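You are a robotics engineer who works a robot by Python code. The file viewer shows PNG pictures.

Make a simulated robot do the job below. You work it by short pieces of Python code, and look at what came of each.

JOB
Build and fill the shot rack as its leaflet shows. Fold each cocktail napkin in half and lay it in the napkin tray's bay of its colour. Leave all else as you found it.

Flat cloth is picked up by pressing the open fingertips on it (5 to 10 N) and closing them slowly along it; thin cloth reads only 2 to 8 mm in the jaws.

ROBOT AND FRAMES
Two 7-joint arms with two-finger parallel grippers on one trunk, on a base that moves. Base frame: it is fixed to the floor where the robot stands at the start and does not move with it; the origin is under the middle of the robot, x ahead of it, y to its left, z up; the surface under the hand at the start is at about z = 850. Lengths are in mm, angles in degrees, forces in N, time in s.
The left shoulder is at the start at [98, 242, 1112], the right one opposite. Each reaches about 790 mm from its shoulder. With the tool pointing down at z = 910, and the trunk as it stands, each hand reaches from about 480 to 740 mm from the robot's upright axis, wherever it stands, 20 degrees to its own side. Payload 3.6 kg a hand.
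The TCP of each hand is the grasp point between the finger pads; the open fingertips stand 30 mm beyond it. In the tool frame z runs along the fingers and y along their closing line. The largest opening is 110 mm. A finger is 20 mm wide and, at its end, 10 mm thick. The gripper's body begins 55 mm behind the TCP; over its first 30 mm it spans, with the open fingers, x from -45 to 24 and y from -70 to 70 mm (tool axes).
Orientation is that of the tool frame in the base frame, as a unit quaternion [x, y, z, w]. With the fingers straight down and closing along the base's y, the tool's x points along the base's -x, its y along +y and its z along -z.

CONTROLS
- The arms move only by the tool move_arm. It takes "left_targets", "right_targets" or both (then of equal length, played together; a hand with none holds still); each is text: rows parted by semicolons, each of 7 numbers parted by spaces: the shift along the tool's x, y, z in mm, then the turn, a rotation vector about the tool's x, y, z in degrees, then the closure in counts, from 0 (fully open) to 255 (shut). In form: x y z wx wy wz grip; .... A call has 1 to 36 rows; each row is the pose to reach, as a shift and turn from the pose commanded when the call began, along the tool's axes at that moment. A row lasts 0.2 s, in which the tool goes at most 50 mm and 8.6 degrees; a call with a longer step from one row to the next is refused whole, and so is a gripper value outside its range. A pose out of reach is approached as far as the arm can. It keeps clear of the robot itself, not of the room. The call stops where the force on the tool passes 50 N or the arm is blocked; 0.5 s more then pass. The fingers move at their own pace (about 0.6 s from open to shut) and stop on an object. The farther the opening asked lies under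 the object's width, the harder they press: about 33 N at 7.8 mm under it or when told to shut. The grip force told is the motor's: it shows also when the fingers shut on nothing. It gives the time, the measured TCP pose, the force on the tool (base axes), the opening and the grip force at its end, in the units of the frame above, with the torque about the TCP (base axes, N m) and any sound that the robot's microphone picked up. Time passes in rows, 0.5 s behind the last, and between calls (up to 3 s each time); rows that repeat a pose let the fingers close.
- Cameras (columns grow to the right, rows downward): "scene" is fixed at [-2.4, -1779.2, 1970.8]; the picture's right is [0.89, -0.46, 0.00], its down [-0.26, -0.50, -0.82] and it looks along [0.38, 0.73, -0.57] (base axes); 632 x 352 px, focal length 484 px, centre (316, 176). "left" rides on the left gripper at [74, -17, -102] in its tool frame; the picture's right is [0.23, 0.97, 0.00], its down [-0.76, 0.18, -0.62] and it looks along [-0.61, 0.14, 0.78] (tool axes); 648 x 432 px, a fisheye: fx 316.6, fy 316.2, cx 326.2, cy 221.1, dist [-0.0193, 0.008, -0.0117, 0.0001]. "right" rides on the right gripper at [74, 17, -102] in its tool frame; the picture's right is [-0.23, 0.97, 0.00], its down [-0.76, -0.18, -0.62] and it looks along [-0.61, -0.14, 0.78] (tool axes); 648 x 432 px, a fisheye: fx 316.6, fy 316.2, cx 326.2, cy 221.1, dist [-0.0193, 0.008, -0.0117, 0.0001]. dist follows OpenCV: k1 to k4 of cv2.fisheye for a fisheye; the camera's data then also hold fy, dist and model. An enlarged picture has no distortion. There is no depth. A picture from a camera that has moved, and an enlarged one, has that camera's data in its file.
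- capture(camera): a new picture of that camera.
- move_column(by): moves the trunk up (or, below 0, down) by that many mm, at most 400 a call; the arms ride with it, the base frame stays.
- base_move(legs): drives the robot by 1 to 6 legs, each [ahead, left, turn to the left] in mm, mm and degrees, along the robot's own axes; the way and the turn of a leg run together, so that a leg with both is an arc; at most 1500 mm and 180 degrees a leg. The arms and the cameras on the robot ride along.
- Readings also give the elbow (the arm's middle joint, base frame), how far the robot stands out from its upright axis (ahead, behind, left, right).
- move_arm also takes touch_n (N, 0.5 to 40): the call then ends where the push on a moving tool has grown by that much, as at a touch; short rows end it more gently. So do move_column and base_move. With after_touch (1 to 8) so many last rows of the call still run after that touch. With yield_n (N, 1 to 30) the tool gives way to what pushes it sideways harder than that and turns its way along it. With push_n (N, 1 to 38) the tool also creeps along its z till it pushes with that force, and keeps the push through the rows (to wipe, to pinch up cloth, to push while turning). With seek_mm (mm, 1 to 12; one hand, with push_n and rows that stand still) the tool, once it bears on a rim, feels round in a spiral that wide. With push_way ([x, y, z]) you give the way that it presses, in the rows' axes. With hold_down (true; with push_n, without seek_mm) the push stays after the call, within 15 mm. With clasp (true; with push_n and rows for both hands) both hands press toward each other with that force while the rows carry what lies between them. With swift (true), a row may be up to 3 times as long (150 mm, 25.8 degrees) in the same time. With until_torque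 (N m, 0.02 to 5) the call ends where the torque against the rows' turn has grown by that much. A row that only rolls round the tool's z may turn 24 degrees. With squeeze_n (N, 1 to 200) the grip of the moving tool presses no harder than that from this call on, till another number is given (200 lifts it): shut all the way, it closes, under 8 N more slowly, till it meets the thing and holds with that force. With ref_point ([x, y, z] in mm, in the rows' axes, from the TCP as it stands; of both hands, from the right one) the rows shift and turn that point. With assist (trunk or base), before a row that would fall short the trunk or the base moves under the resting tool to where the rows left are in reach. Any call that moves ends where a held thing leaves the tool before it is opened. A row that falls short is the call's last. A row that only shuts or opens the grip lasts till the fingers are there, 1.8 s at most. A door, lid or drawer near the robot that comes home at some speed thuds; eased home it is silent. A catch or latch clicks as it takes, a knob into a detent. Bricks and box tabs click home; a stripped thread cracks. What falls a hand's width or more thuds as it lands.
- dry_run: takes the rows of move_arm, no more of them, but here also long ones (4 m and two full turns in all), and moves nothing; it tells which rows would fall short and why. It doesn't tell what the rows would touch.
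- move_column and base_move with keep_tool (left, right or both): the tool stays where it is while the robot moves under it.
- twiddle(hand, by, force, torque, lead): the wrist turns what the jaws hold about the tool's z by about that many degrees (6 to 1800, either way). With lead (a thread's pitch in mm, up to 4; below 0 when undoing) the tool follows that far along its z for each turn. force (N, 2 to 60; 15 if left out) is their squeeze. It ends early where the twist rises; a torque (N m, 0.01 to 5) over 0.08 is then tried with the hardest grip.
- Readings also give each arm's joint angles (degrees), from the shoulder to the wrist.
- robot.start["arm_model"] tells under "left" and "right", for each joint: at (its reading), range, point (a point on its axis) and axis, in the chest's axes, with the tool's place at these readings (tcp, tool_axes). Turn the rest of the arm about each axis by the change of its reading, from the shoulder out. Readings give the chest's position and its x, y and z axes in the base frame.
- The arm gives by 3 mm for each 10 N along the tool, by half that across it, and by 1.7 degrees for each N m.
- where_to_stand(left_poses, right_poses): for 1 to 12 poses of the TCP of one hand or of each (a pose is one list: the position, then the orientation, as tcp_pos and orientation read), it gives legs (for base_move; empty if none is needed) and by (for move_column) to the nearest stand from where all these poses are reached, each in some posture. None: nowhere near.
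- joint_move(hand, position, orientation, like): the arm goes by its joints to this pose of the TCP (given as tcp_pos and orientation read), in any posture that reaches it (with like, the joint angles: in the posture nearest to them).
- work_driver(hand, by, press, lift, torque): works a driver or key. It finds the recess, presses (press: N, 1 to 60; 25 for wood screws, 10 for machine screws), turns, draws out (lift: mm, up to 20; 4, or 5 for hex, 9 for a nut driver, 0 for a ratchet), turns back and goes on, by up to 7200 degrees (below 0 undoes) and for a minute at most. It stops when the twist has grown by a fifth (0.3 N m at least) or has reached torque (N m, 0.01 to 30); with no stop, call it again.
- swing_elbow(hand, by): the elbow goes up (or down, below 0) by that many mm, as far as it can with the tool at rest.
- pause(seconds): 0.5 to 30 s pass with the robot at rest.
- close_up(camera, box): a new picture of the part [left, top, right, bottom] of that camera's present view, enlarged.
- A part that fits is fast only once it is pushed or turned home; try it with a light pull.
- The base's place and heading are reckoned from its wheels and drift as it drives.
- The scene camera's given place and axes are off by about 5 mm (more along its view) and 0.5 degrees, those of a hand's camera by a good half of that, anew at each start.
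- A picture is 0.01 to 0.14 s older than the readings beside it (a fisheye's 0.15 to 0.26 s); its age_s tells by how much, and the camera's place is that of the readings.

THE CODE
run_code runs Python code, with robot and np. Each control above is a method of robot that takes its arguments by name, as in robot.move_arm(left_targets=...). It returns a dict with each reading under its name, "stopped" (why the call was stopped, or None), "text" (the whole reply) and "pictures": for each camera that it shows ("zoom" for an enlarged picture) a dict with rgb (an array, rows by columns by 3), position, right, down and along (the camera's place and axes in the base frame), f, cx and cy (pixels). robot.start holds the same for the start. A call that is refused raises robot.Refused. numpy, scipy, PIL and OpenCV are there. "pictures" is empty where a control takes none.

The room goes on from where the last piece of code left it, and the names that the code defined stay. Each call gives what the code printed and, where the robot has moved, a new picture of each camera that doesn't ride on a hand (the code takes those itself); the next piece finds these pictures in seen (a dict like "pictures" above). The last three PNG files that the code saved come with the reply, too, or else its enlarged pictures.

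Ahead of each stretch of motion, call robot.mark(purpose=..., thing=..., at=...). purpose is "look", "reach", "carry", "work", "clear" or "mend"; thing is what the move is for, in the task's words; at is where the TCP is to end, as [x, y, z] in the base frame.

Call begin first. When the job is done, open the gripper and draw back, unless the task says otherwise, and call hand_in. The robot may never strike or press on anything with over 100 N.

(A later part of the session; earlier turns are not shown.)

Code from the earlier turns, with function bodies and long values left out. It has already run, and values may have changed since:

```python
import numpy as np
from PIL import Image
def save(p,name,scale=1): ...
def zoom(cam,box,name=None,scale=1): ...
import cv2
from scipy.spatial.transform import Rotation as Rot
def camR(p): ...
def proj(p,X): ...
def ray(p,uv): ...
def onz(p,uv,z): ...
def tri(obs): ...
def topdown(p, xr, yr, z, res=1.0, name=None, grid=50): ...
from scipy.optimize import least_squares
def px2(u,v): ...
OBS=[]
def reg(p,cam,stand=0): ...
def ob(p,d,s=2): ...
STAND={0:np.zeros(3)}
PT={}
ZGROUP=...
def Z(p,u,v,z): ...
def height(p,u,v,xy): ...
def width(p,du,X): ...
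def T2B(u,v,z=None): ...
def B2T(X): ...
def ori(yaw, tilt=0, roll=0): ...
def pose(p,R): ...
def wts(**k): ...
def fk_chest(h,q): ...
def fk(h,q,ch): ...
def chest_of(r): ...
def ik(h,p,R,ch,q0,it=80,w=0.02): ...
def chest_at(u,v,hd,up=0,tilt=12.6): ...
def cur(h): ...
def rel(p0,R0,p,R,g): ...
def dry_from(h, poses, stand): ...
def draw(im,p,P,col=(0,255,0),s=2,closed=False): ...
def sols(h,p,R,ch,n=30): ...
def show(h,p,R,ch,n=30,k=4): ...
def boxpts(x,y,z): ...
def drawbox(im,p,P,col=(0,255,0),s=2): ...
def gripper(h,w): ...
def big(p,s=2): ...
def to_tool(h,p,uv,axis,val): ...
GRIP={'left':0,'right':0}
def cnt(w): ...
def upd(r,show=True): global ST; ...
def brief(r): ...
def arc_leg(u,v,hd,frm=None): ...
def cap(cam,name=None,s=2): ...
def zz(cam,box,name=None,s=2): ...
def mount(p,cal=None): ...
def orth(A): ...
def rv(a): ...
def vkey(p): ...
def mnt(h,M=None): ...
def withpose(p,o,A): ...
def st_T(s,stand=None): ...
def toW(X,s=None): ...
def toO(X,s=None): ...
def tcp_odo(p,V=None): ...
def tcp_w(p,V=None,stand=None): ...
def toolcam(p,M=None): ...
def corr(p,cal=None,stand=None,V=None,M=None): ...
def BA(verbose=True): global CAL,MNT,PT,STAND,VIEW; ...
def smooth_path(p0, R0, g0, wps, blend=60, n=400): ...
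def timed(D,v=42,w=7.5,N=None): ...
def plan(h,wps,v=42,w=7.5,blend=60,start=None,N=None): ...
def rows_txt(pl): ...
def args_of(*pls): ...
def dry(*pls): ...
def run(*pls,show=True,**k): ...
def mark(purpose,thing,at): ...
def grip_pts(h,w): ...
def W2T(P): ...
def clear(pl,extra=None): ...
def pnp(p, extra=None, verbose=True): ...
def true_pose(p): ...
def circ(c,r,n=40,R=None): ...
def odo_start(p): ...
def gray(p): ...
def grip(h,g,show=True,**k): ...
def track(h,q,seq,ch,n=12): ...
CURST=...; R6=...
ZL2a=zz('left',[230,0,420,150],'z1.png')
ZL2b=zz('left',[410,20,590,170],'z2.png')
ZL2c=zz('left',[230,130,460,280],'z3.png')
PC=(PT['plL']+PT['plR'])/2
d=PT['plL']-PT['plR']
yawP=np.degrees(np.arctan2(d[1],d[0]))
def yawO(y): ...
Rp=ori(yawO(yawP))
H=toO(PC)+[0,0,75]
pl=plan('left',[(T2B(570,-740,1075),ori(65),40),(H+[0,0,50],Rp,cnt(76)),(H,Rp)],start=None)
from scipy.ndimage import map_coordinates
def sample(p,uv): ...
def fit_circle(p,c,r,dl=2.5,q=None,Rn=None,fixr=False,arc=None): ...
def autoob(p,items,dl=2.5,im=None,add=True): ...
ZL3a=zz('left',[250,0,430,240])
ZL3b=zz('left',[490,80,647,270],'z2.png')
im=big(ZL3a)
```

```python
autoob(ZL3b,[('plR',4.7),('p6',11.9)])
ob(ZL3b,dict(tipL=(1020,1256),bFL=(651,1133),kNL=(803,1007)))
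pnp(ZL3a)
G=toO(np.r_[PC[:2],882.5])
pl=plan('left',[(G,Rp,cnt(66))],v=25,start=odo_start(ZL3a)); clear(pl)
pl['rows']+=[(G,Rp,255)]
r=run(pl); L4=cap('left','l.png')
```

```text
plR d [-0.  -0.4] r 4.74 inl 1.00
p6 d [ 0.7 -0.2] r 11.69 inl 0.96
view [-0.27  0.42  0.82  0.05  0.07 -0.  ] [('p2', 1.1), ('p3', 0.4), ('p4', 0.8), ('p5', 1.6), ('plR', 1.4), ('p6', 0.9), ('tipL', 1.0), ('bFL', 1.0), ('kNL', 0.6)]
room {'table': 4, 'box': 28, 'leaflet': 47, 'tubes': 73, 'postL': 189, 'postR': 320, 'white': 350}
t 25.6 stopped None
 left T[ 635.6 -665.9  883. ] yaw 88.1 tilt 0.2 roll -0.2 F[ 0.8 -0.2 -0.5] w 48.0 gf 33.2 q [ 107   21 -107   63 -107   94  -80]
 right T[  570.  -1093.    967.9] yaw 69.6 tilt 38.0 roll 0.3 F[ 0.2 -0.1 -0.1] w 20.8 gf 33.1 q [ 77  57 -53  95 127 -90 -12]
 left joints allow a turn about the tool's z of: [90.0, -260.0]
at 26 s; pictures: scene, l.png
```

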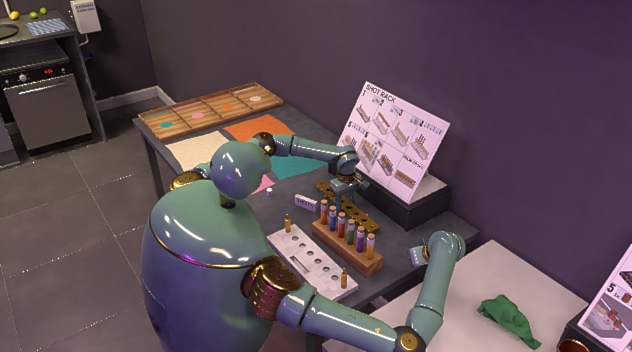

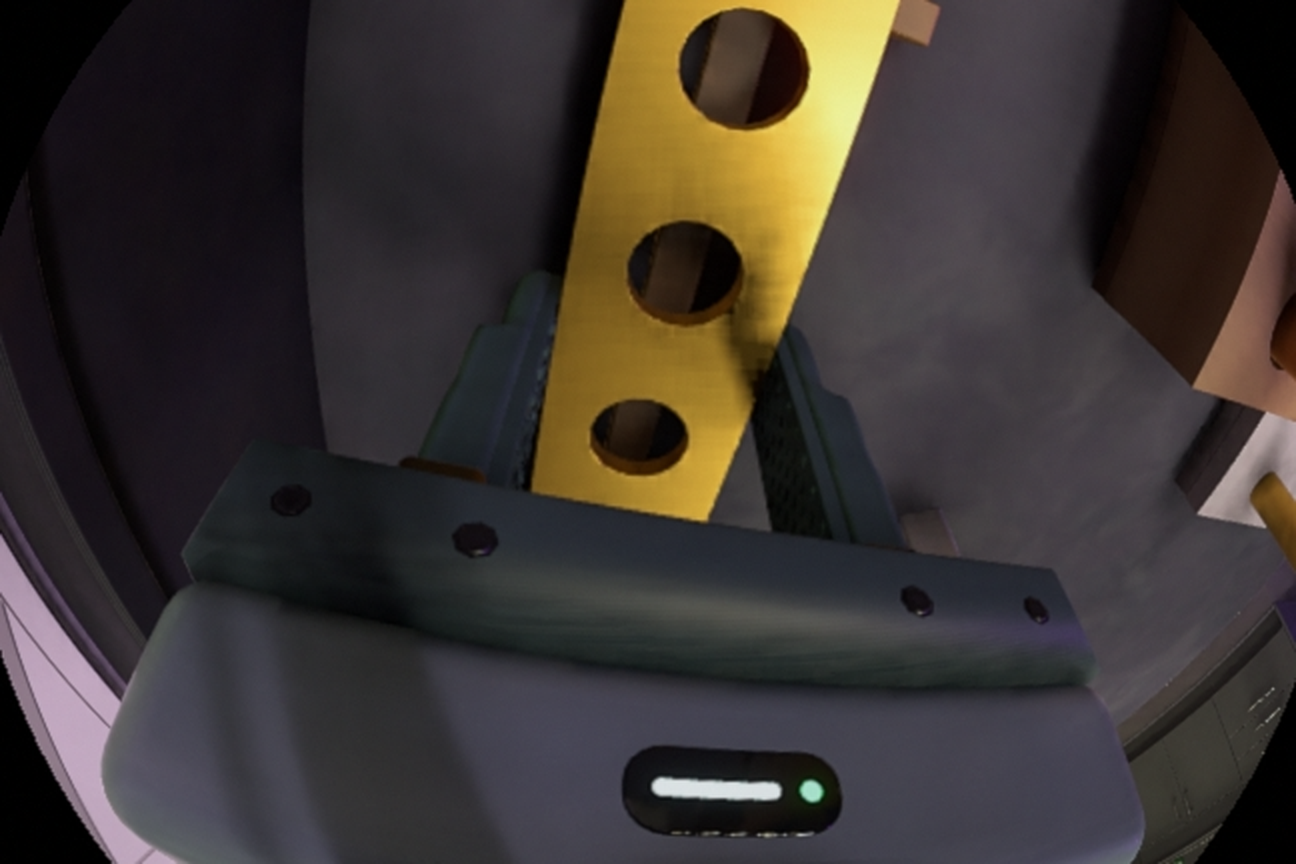

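```python
RC=(PT['tipL']+PT['tipR'])/2; d=PT['tipL']-PT['tipR']; yawR=np.degrees(np.arctan2(d[1],d[0])); print(B2T(RC),yawR)
Rr=ori(yawO(yawR)); p0,R0_=cur('left'); H=toO(np.r_[RC[:2],977.])
plate_pts=np.array([[x,y,z] for x in np.linspace(-175,175,30) for y in (-24,0,24) for z in (15,22)])
pl=plan('left',[(np.r_[p0[:2],1050],R0_),(np.r_[H[:2],1050],Rr),(H,Rr)],v=36,blend=60); clear(pl,plate_pts)
pl['rows']+=[pl['rows'][-1]]
if dry(pl):
    mark('carry','top plate of the shot rack',np.r_[H[:2],942])
    r=run(pl); L5=cap('left','l.png')
    ZS5a=zz('scene',[262,195,367,254],'z1.png'); ZS5b=zz('scene',[295,240,400,299],'z2.png')
```

```text
[ 381.2 -828.7  943.7] 98.41371966005943
room {'table': 4, 'box': 30, 'leaflet': 50, 'tubes': 31, 'postL': 11, 'postR': 11, 'white': 139}
dry (17 rows): every row is in reach
t 30.0 stopped None
 left T[ 382.6 -824.3  978. ] yaw 90.4 tilt -0.0 roll 0.0 F[ 0.4  0.3 -6. ] w 48.0 gf 32.5 q [ 117   16  -93  115 -109  102  -23]
 right T[  570.2 -1092.8   967.9] yaw 69.9 tilt 37.9 roll 0.4 F[-0.6  0.3  0.7] w 20.8 gf 32.7 q [ 77  57 -53  94 127 -90 -12]
 left joints allow a turn about the tool's z of: [150.0, -230.0]
at 30 s; pictures: scene, l.png, z1.png, z2.png
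```

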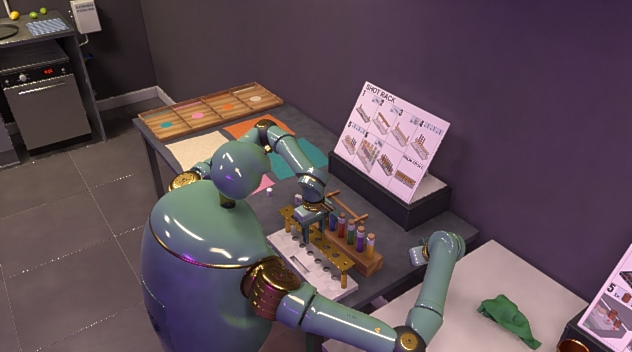

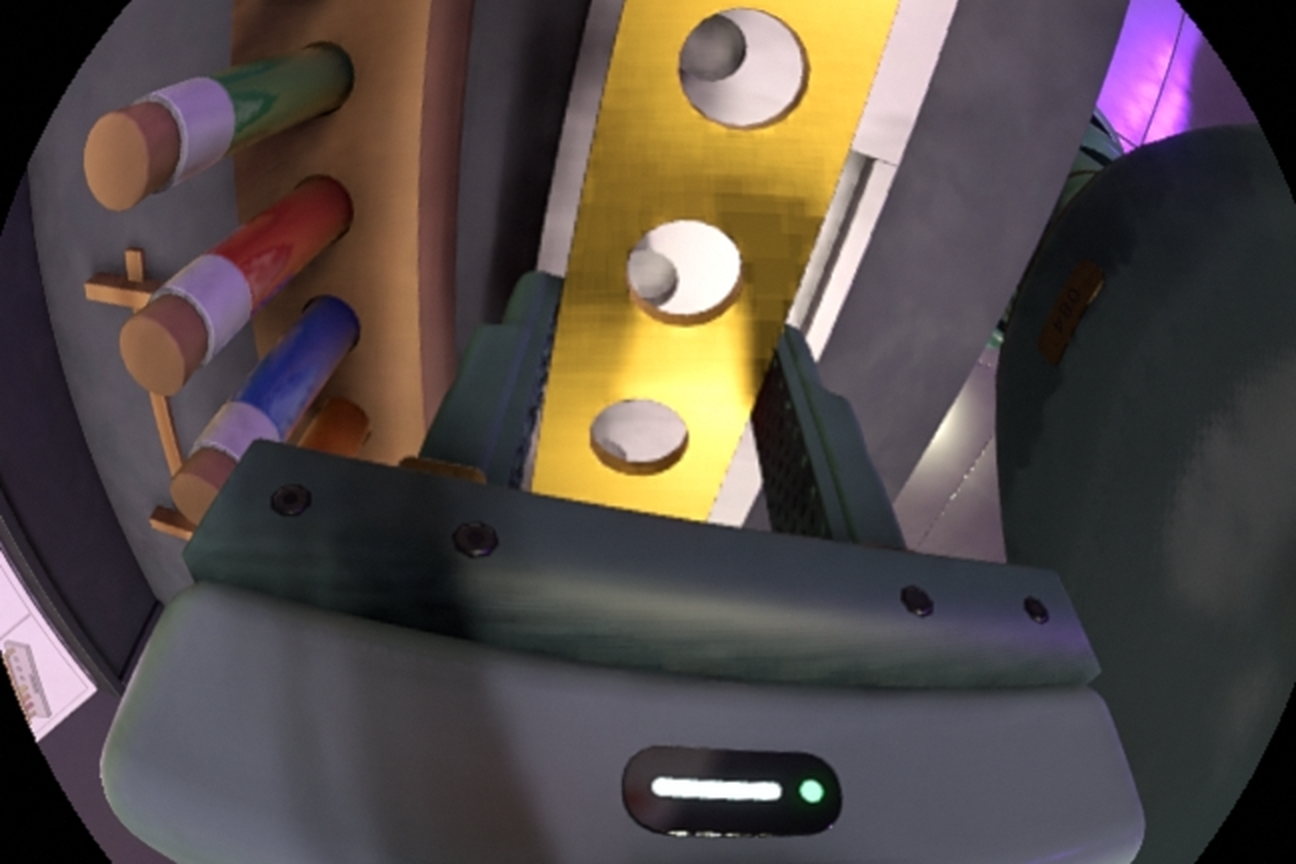

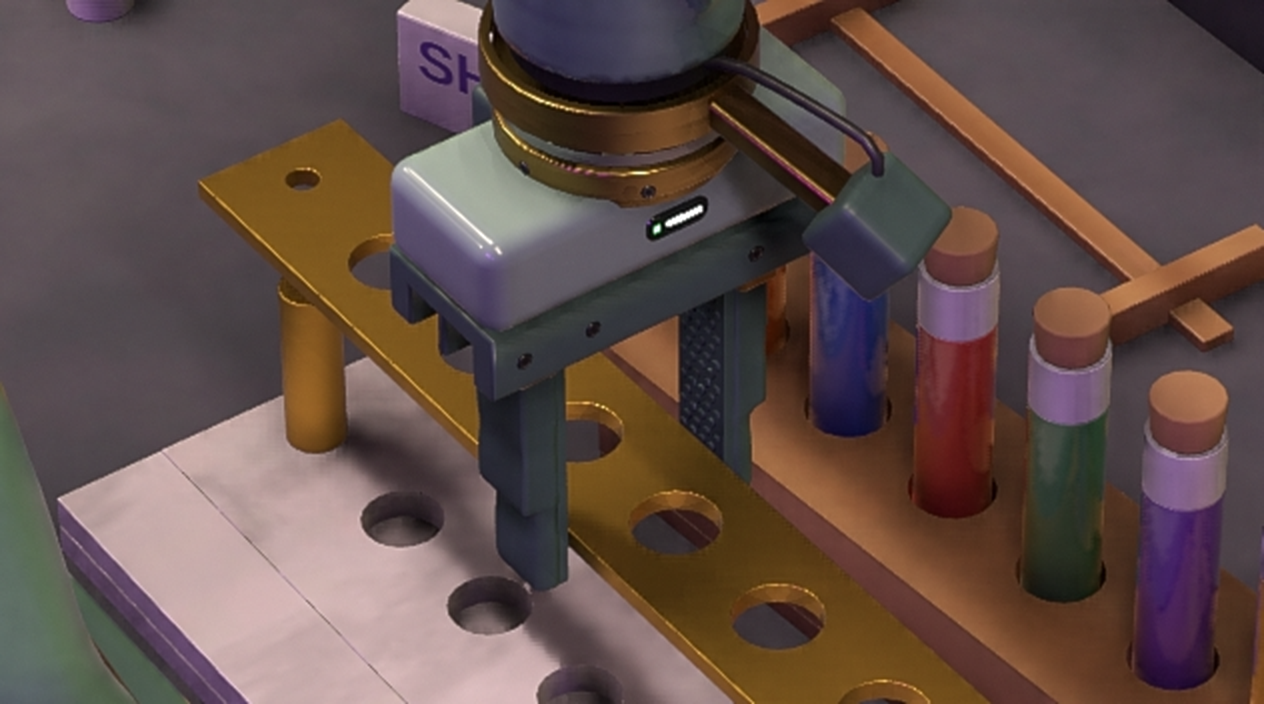

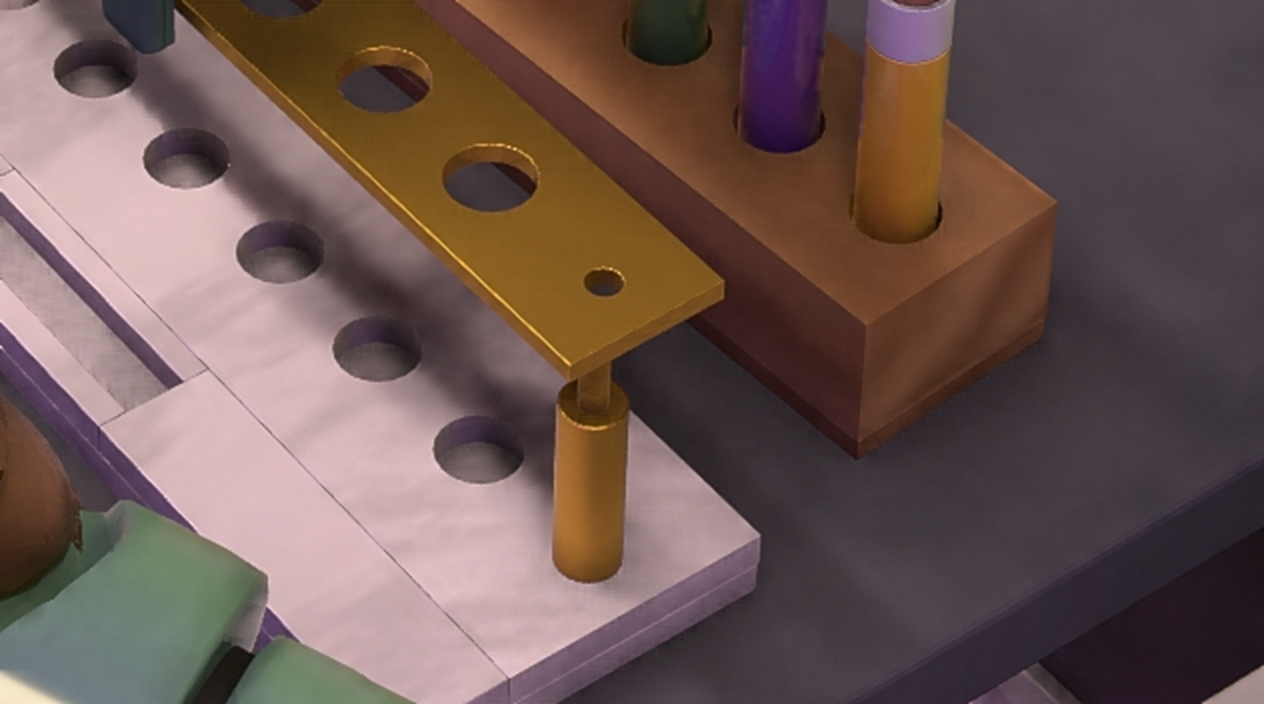

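```python
ZL5a=zz('left',[270,0,470,245]); ZL5b=zz('left',[30,15,200,270],'z2.png'); ZL5c=zz('left',[370,0,640,200],'z3.png')
im=big(ZL5b); autoob(ZL5b,[('cG',10.2),('cR',10.2)],im=im); Image.fromarray(im).save('z2.png')
save(ZL5a,'z1.png',2)
```

```text
cG d [0.5 0.8] r 10.50 inl 0.90
cR d [0.5 1.7] r 10.58 inl 0.72
at 30 s; pictures: z3.png, z2.png, z1.png
```

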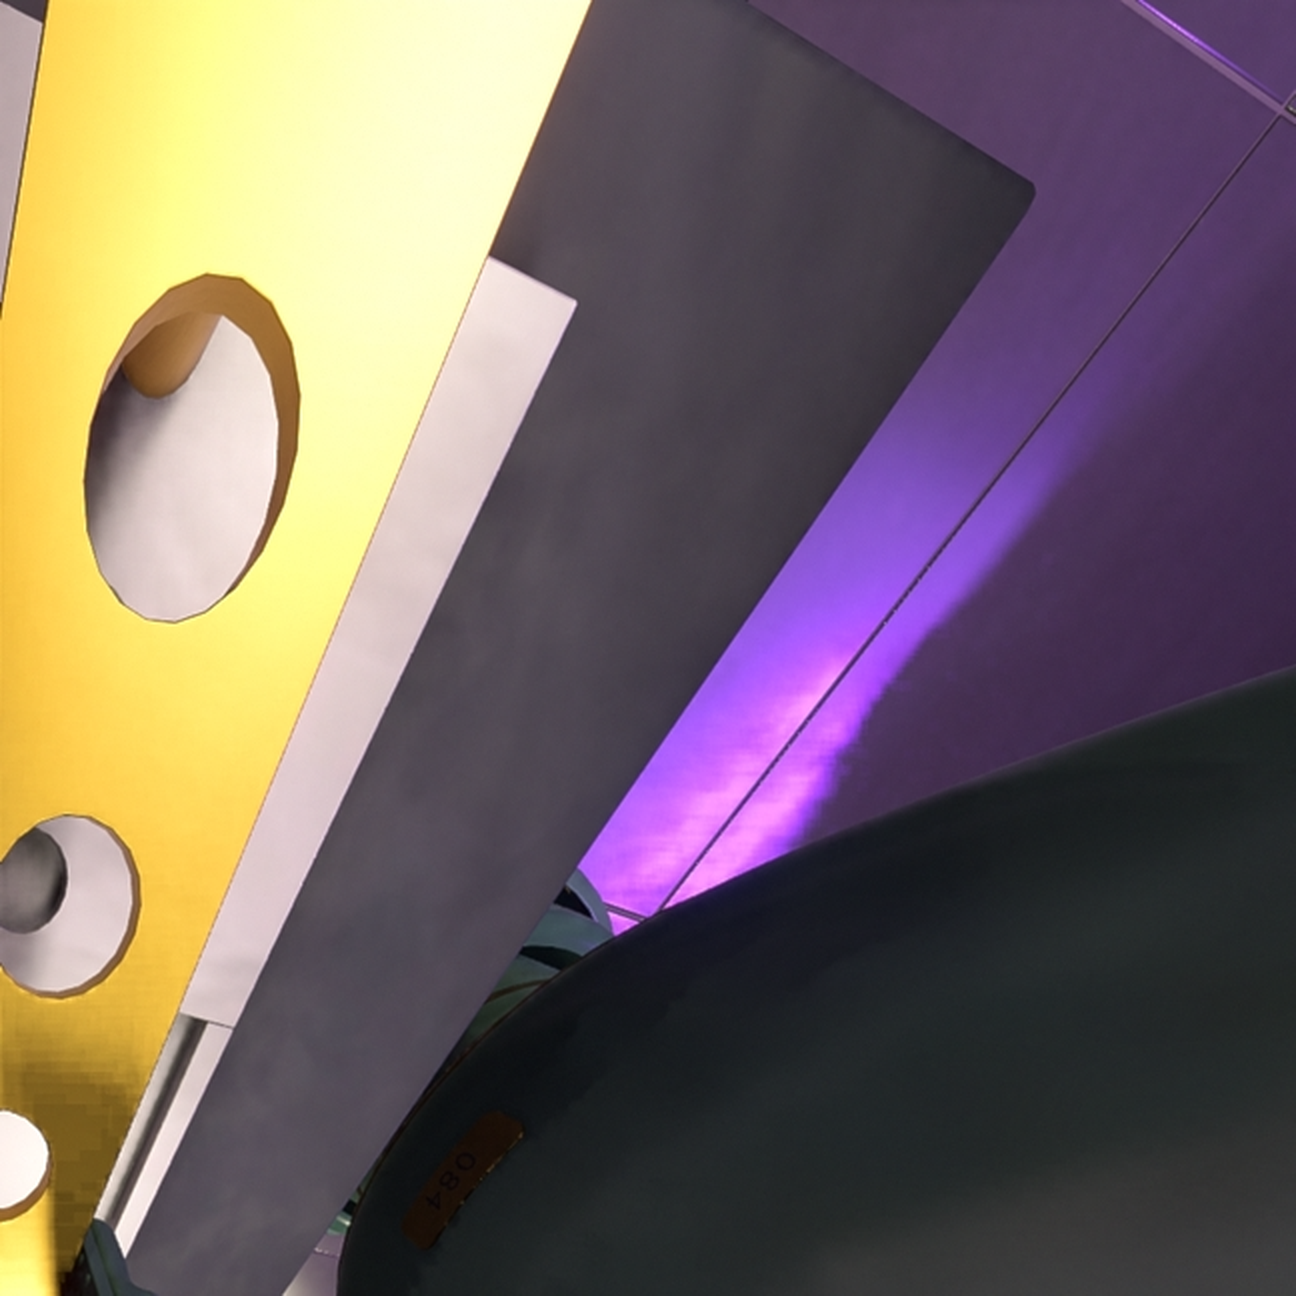

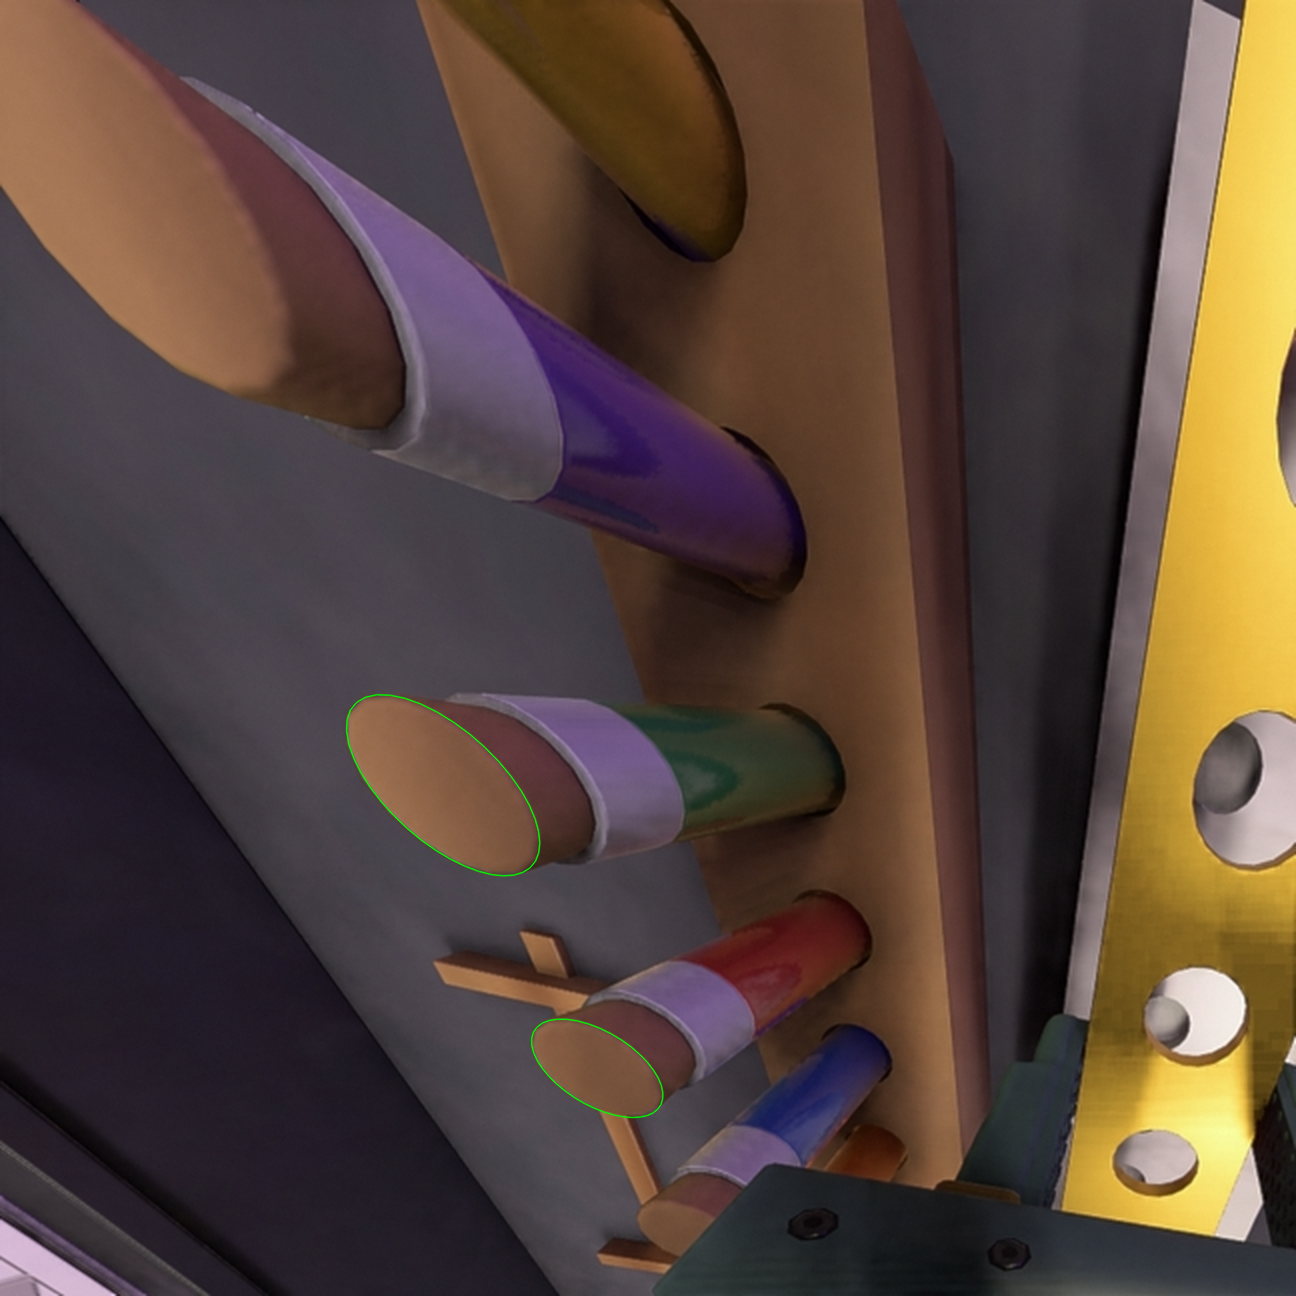

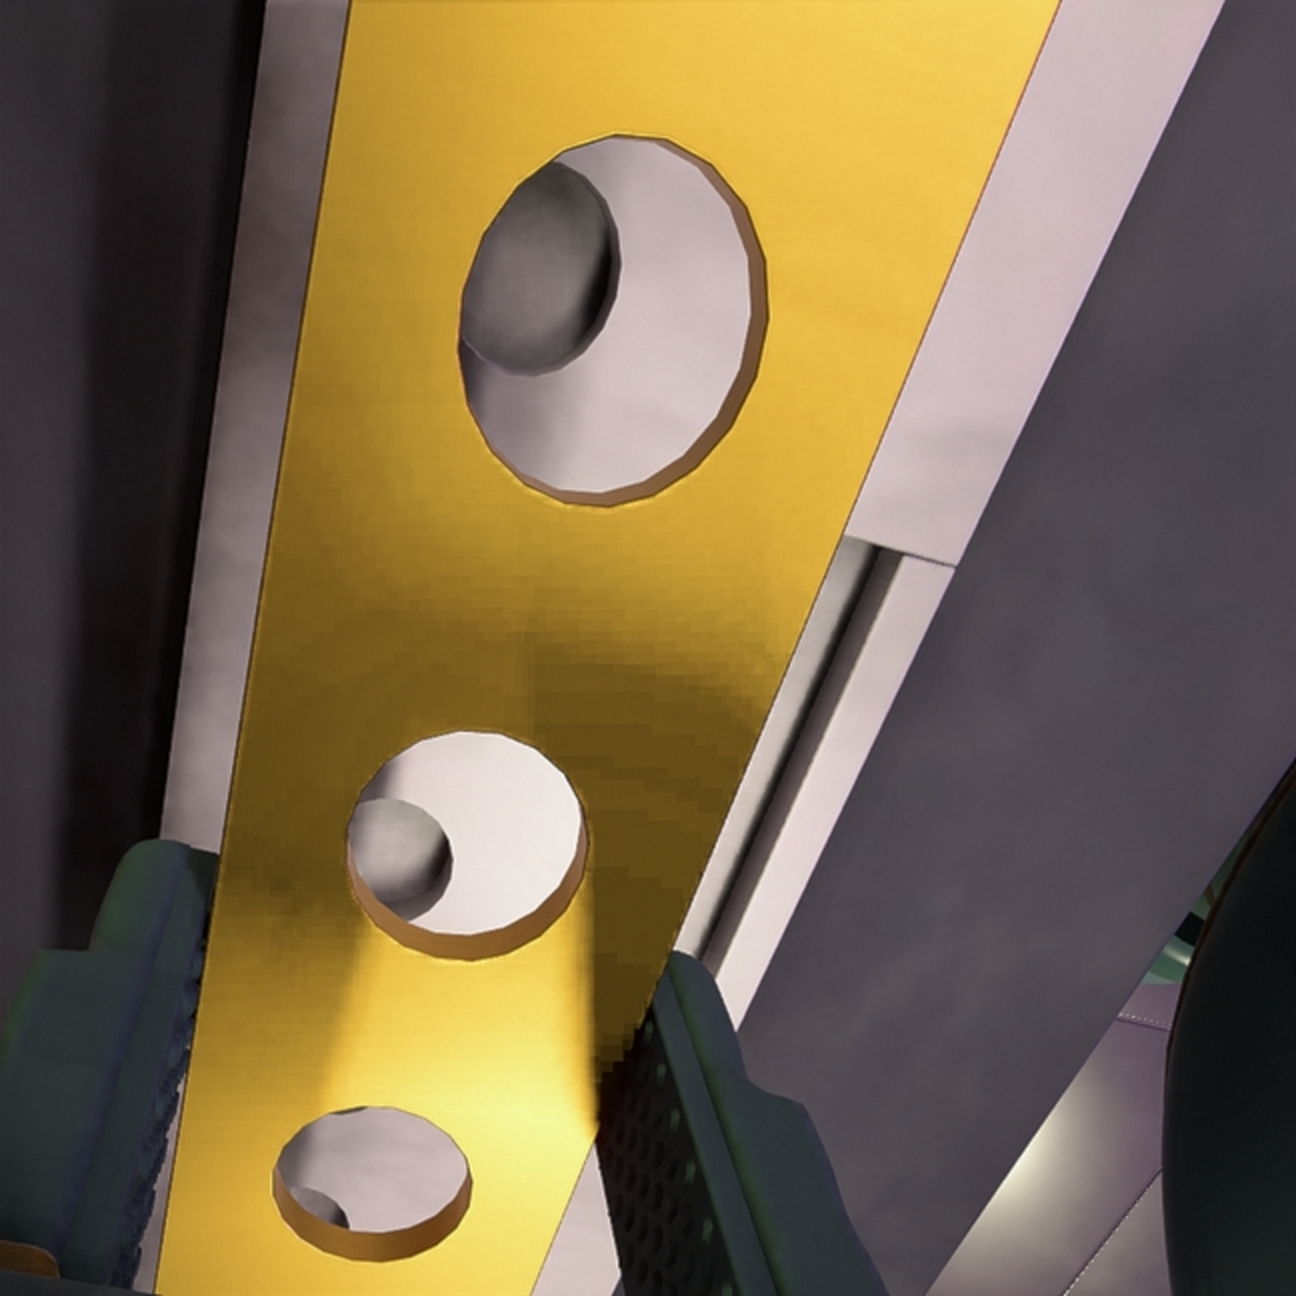

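```python
ob(ZL5c,dict(bNR=(577,301),sNR=(207,1021))); ob(ZL5a,dict(sNR=(904,555)))
ob(ZL5b,dict(bFR=(1194,-2)))
pnp(ZL5a)
po=[(ZS5a,155,px2(302.5,179)),(ZS5b,-155,px2(604.5,281.5)),(ZS5b,-110,px2(490.5,177)),(ZS5b,-66,px2(384.5,78.5)),(ZS5a,-22,px2(675.5,522.5)),
    (ZL5a,-66,None),(ZL5a,-22,None),(ZL5a,22,None),(ZL5c,-110,None)]
ell={-66:(613,320),-22:(468,845),22:(372,1183),-110:(192,448)}
t,R=true_pose(ZL5a); zp=t[2]-15.6; PO=[]
for p,s_,uv in po:
    if uv is None:
        c0=Z(p,*ell[s_],zp); o=fit_circle(p,c0,11.9,1.2); print(s_,B2T(o[0]),o[1:]); uv=proj(corr(p),o[0])
    PO.append((p,s_,uv))
def plate_line(x,s_): 
    a,b=np.radians(x[3]),np.radians(x[4]); return x[:3]+s_*np.array([np.cos(a)*np.cos(b),np.sin(a)*np.cos(b),np.sin(b)])
def resp(x): return np.concatenate([(proj(corr(p),plate_line(x,s_))-uv)*np.linalg.norm(x[:3]-corr(p)['position'])/p['f'] for p,s_,uv in PO])
f=least_squares(resp,np.r_[RC[:2],zp,yawR,0]); print(f.x,np.round(f.fun,2).tolist())
for s_,n in ((155,'tipL'),(-155,'tipR')): print(n,W2T(plate_line(f.x,s_)-PT[n]))
print('scene only',[W2T(onz(corr(p),uv,plate_line(f.x,s_)[2])-PT[n]) for (p,s_,uv),n in zip(PO[:2],('tipL','tipR'))])
```

```text
view [ 1.1  -0.09 -1.41 -0.12  0.02 -0.04] [('cG', 0.3), ('cR', 0.4), ('bNR', 0.6), ('sNR', 0.6), ('sNR', 0.9), ('bFR', 0.9)]
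-66 [ 383.6 -894.8  961. ] (np.float64(11.377601654629887), np.float64(1.0))
-22 [ 382.5 -850.7  961. ] (np.float64(11.952299095143223), np.float64(0.9722222222222223))
22 [ 382.3 -807.1  961. ] (np.float64(11.914668686525914), np.float64(1.0))
-110 [ 383.1 -938.7  961. ] (np.float64(12.03096718958278), np.float64(1.0))
[ 499.4 -763.8  961.    98.9   -0.2] [0.23, 0.13, 0.0, 0.03, 0.17, 0.09, 0.09, 0.28, 0.21, -0.01, 0.73, 0.62, -0.09, 0.11, -0.03, 0.3, -0.37, -0.21]
tipL [-0.  -0.  16.7]
tipR [ 2.5  0.3 17.8]
scene only [array([-0.1,  0.3, 16.7]), array([ 2.5,  0.4, 17.8])]
at 30 s; pictures: none, as the robot has not moved
```

```python
def nudge(h,dT,dyaw=0,g=None,n=3,about=None,hold=0,show=True,drot=None,**k):
    # shift in table axes and yaw, relative to the present commanded pose
    p0,R0=cur(h); Q=Rot.from_euler('z',dyaw,degrees=True) if drot is None else drot; g=GRIP[h] if g is None else g
    c=p0 if about is None else about; rows=[]
    for i in range(1,n+1):
        t=i/n; t=0.5*t+0.5*(3*t*t-2*t**3); q=Rot.from_rotvec(Q.as_rotvec()*t)
        rows.append((c+q.apply(p0-c)+t*T2B(*dT),q*R0,g))
    rows+=[rows[-1]]*hold
    return run(dict(h=h,p0=p0,R0=R0,rows=rows),show=show,**k)
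r=nudge('left',(-1.25,-0.15,-9.5),-0.47,n=3)
ZS6a=zz('scene',[262,195,367,254],'z1.png'); ZS6b=zz('scene',[295,240,400,299],'z2.png')
for p,n,z in ((ZS6a,'tipL',951),(ZS6b,'tipR',952)):
    o=fit_circle(p,np.r_[PT[n][:2],z],4.7,2.5); print(n,W2T(o[0]-PT[n]),o[1:])
```

```text
t 31.0 stopped None
 left T[ 382.4 -823.9  969.5] yaw 90.0 tilt -0.2 roll 0.0 F[-0.1  0.3 -6.9] w 48.0 gf 33.4 q [ 116   15  -94  116 -110  101  -22]
 right T[  570.2 -1092.7   968. ] yaw 69.9 tilt 37.9 roll 0.4 F[-1.  -0.1  0.5] w 20.8 gf 33.1 q [ 77  57 -53  94 127 -90 -12]
 left joints allow a turn about the tool's z of: [150.0, -230.0]
tipL [0.8 0.9 7.3] (np.float64(4.34194862646633), np.float64(0.7916666666666666))
tipR [0.6 0.8 8.2] (np.float64(4.446095664046176), np.float64(0.75))
at 31 s; pictures: scene, z1.png, z2.png
```

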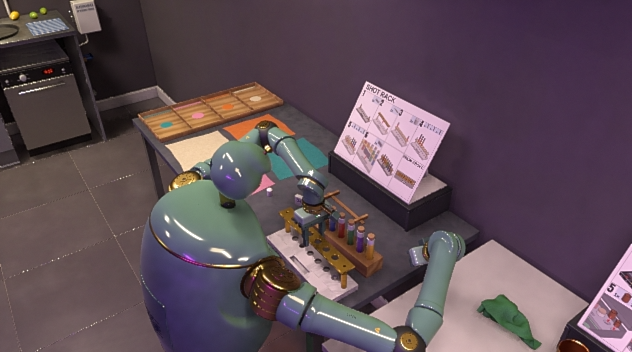

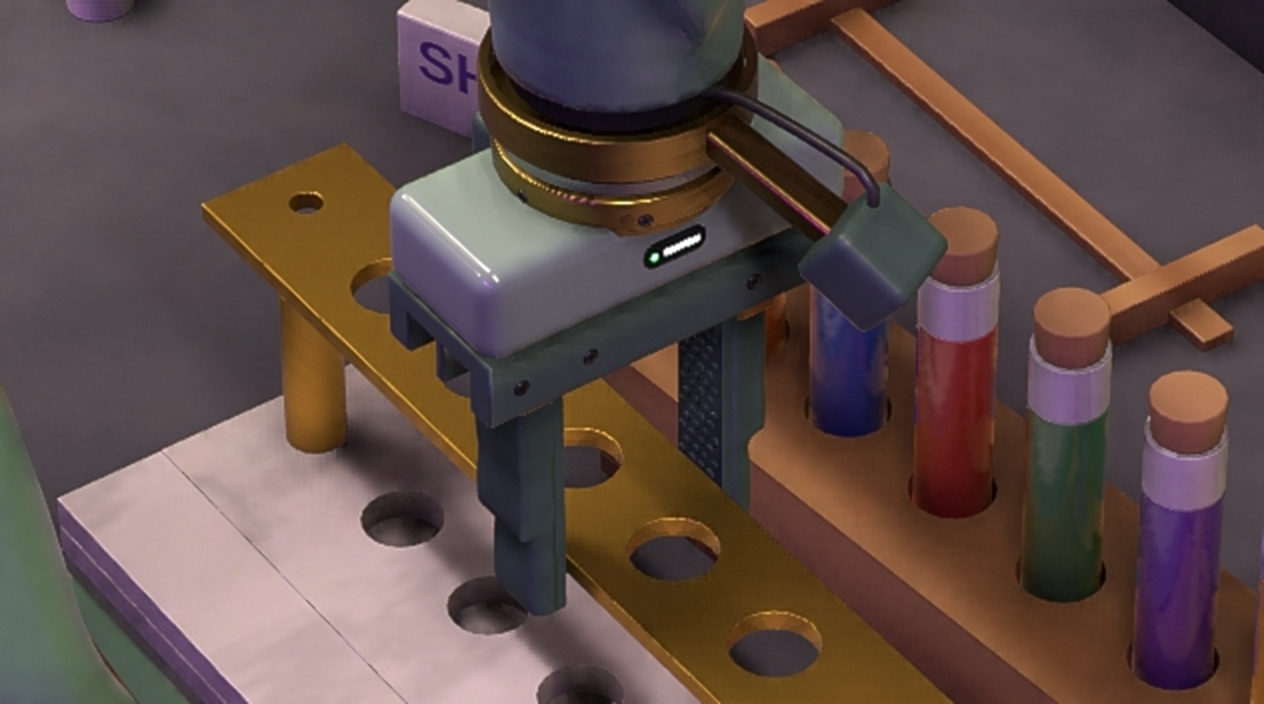

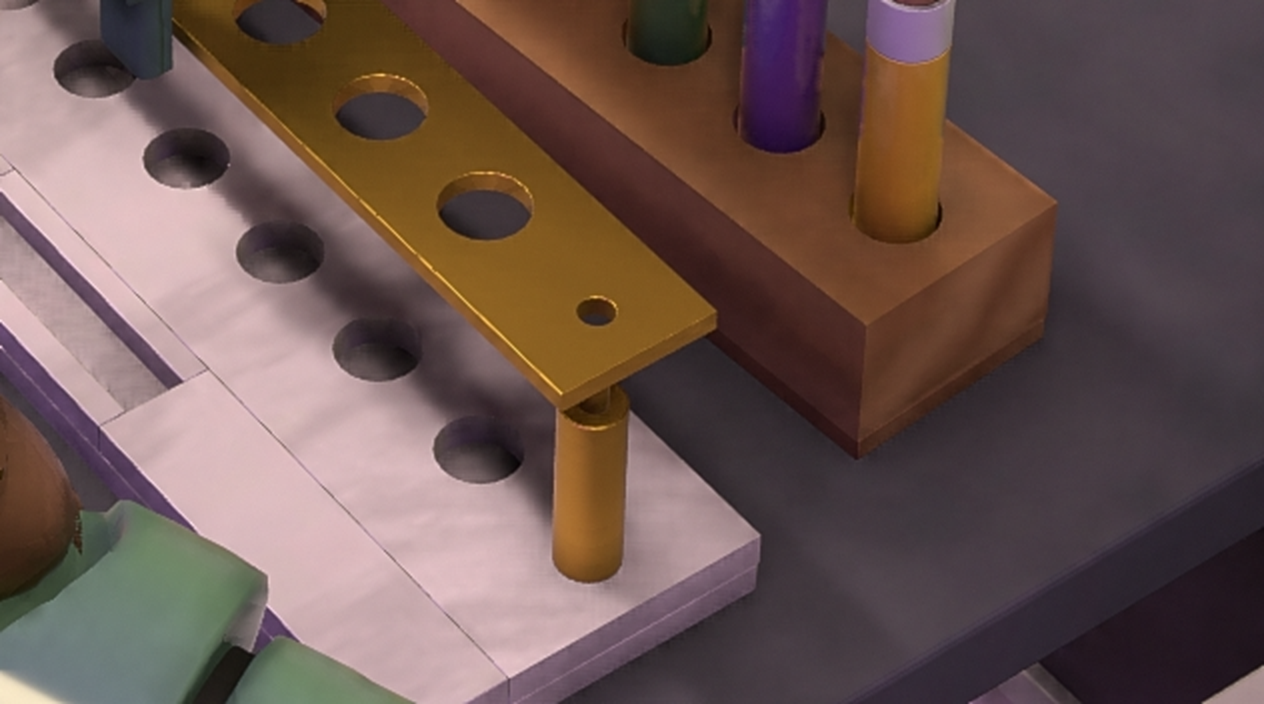

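```python
r=nudge('left',(-0.3,-0.3,-29),0,n=6,touch_n=9)
ZS7a=zz('scene',[262,195,367,254],'z1.png'); ZS7b=zz('scene',[295,240,400,299],'z2.png')
print(r['left_wrist_torque'])
```

```text
t 32.9 stopped stopped in row 6 (left hand): the force on the tool changed by as much as was asked; the commanded pose now lies on the row's line, as far along as the tool got
 left T[ 382.7 -826.   944.4] yaw 90.0 tilt -0.0 roll 0.0 F[ 0.1 -1.  -5.9] w 48.0 gf 33.0 q [ 114   15  -96  116 -112   99  -20]
 right T[  570.  -1092.7   968.2] yaw 69.8 tilt 38.0 roll 0.4 F[ 0.6  0.4 -0.9] w 20.8 gf 32.7 q [ 77  57 -53  94 127 -90 -12]
 left joints allow a turn about the tool's z of: [150.0, -220.0] | stopped in row 6 (left hand): the force on the tool changed by as much as was asked; the commanded pose now lies on the row's line, as far along as the tool got
[-0.02, 0.01, -0.01]
at 33 s; pictures: scene, z1.png, z2.png
```

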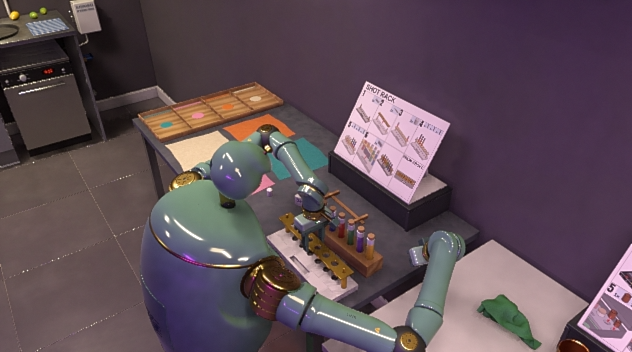

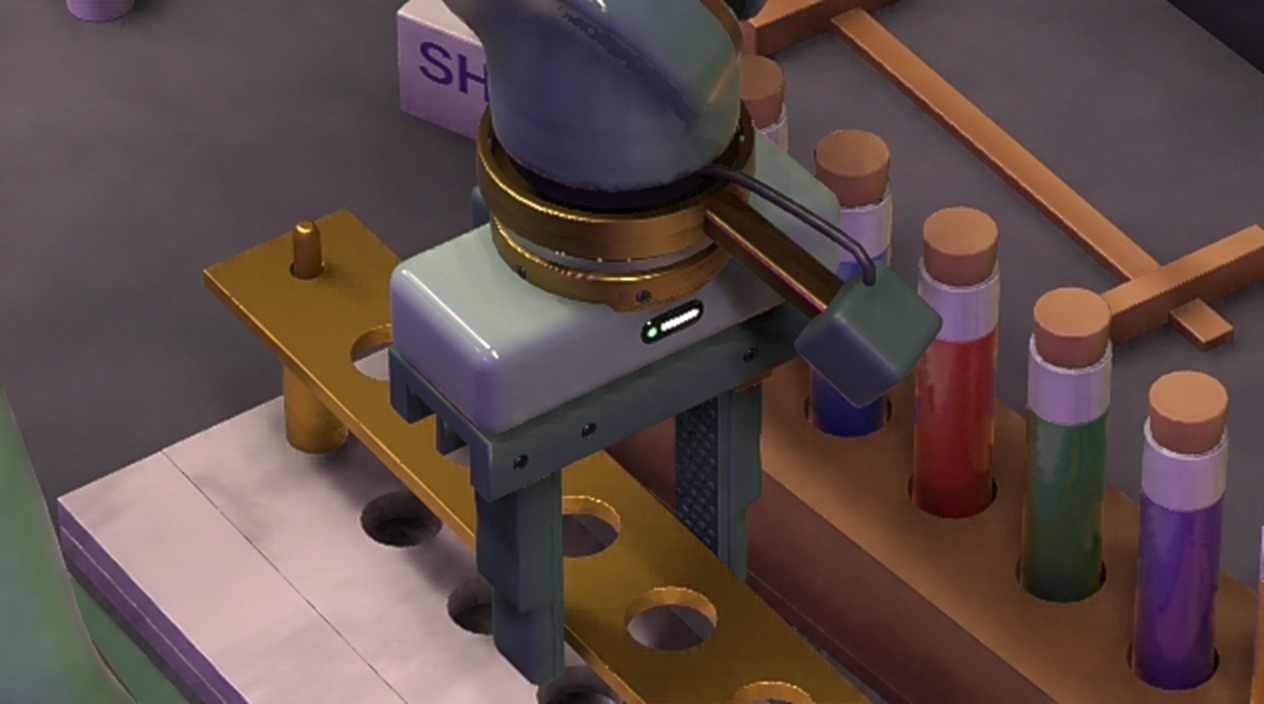

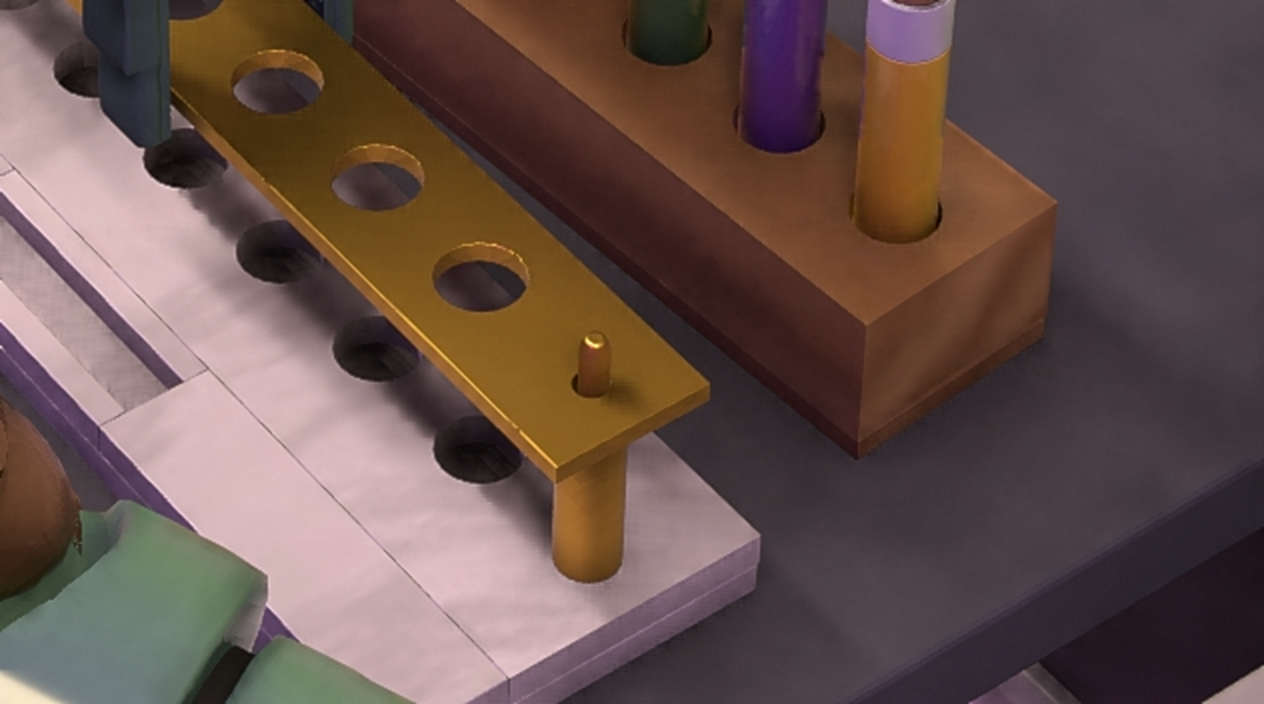

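```python
print('plate top',height(ZS7b,592,384,PT['tipR']),height(ZS7a,307,270,PT['tipL']))
mark('clear','top plate of the shot rack',toO(np.r_[RC[:2],1000]))
r=grip('left',cnt(66),show=False)
p0,R0_=cur('left'); Rc=ori(yawO(98.4)); H=toO(np.r_[PT['cap1'][:2],925])
pl=plan('left',[(np.r_[p0[:2],1000],R0_),(T2B(395,-620,1005),Rc),(H+[0,0,45],Rc,cnt(50)),(H,Rc)],blend=45); clear(pl)
if dry(pl):
    mark('reach','near cap of the shot rack',np.r_[H[:2],882])
    r=run(pl); L6=cap('left','l.png')
    ZS8a=zz('scene',[262,195,367,254],'z1.png'); ZS8b=zz('scene',[295,240,400,299],'z2.png')
```

```text
plate top (np.float64(928.2527262391236), np.float64(0.38842738570475915)) (np.float64(927.7540425793734), np.float64(0.3123148886079941))
room {'table': 46, 'box': 217, 'leaflet': 235, 'tubes': 38, 'postL': 32, 'postR': 106, 'white': 253}
dry (14 rows): every row is in reach
t 36.7 stopped None
 left T[ 451.3 -431.5  919.8] yaw 89.6 tilt -0.2 roll 0.0 F[-0.7 -0.6  1.2] w 50.9 gf 0.1 q [ 121   76 -112  111 -119  103  -88]
 right T[  569.9 -1092.7   968.3] yaw 69.8 tilt 38.0 roll 0.4 F[-0.1 -0.3  0.2] w 20.8 gf 33.2 q [ 77  57 -53  94 127 -90 -12]
 left joints allow a turn about the tool's z of: [80.0, -260.0]
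at 37 s; pictures: scene, l.png, z1.png, z2.png
```

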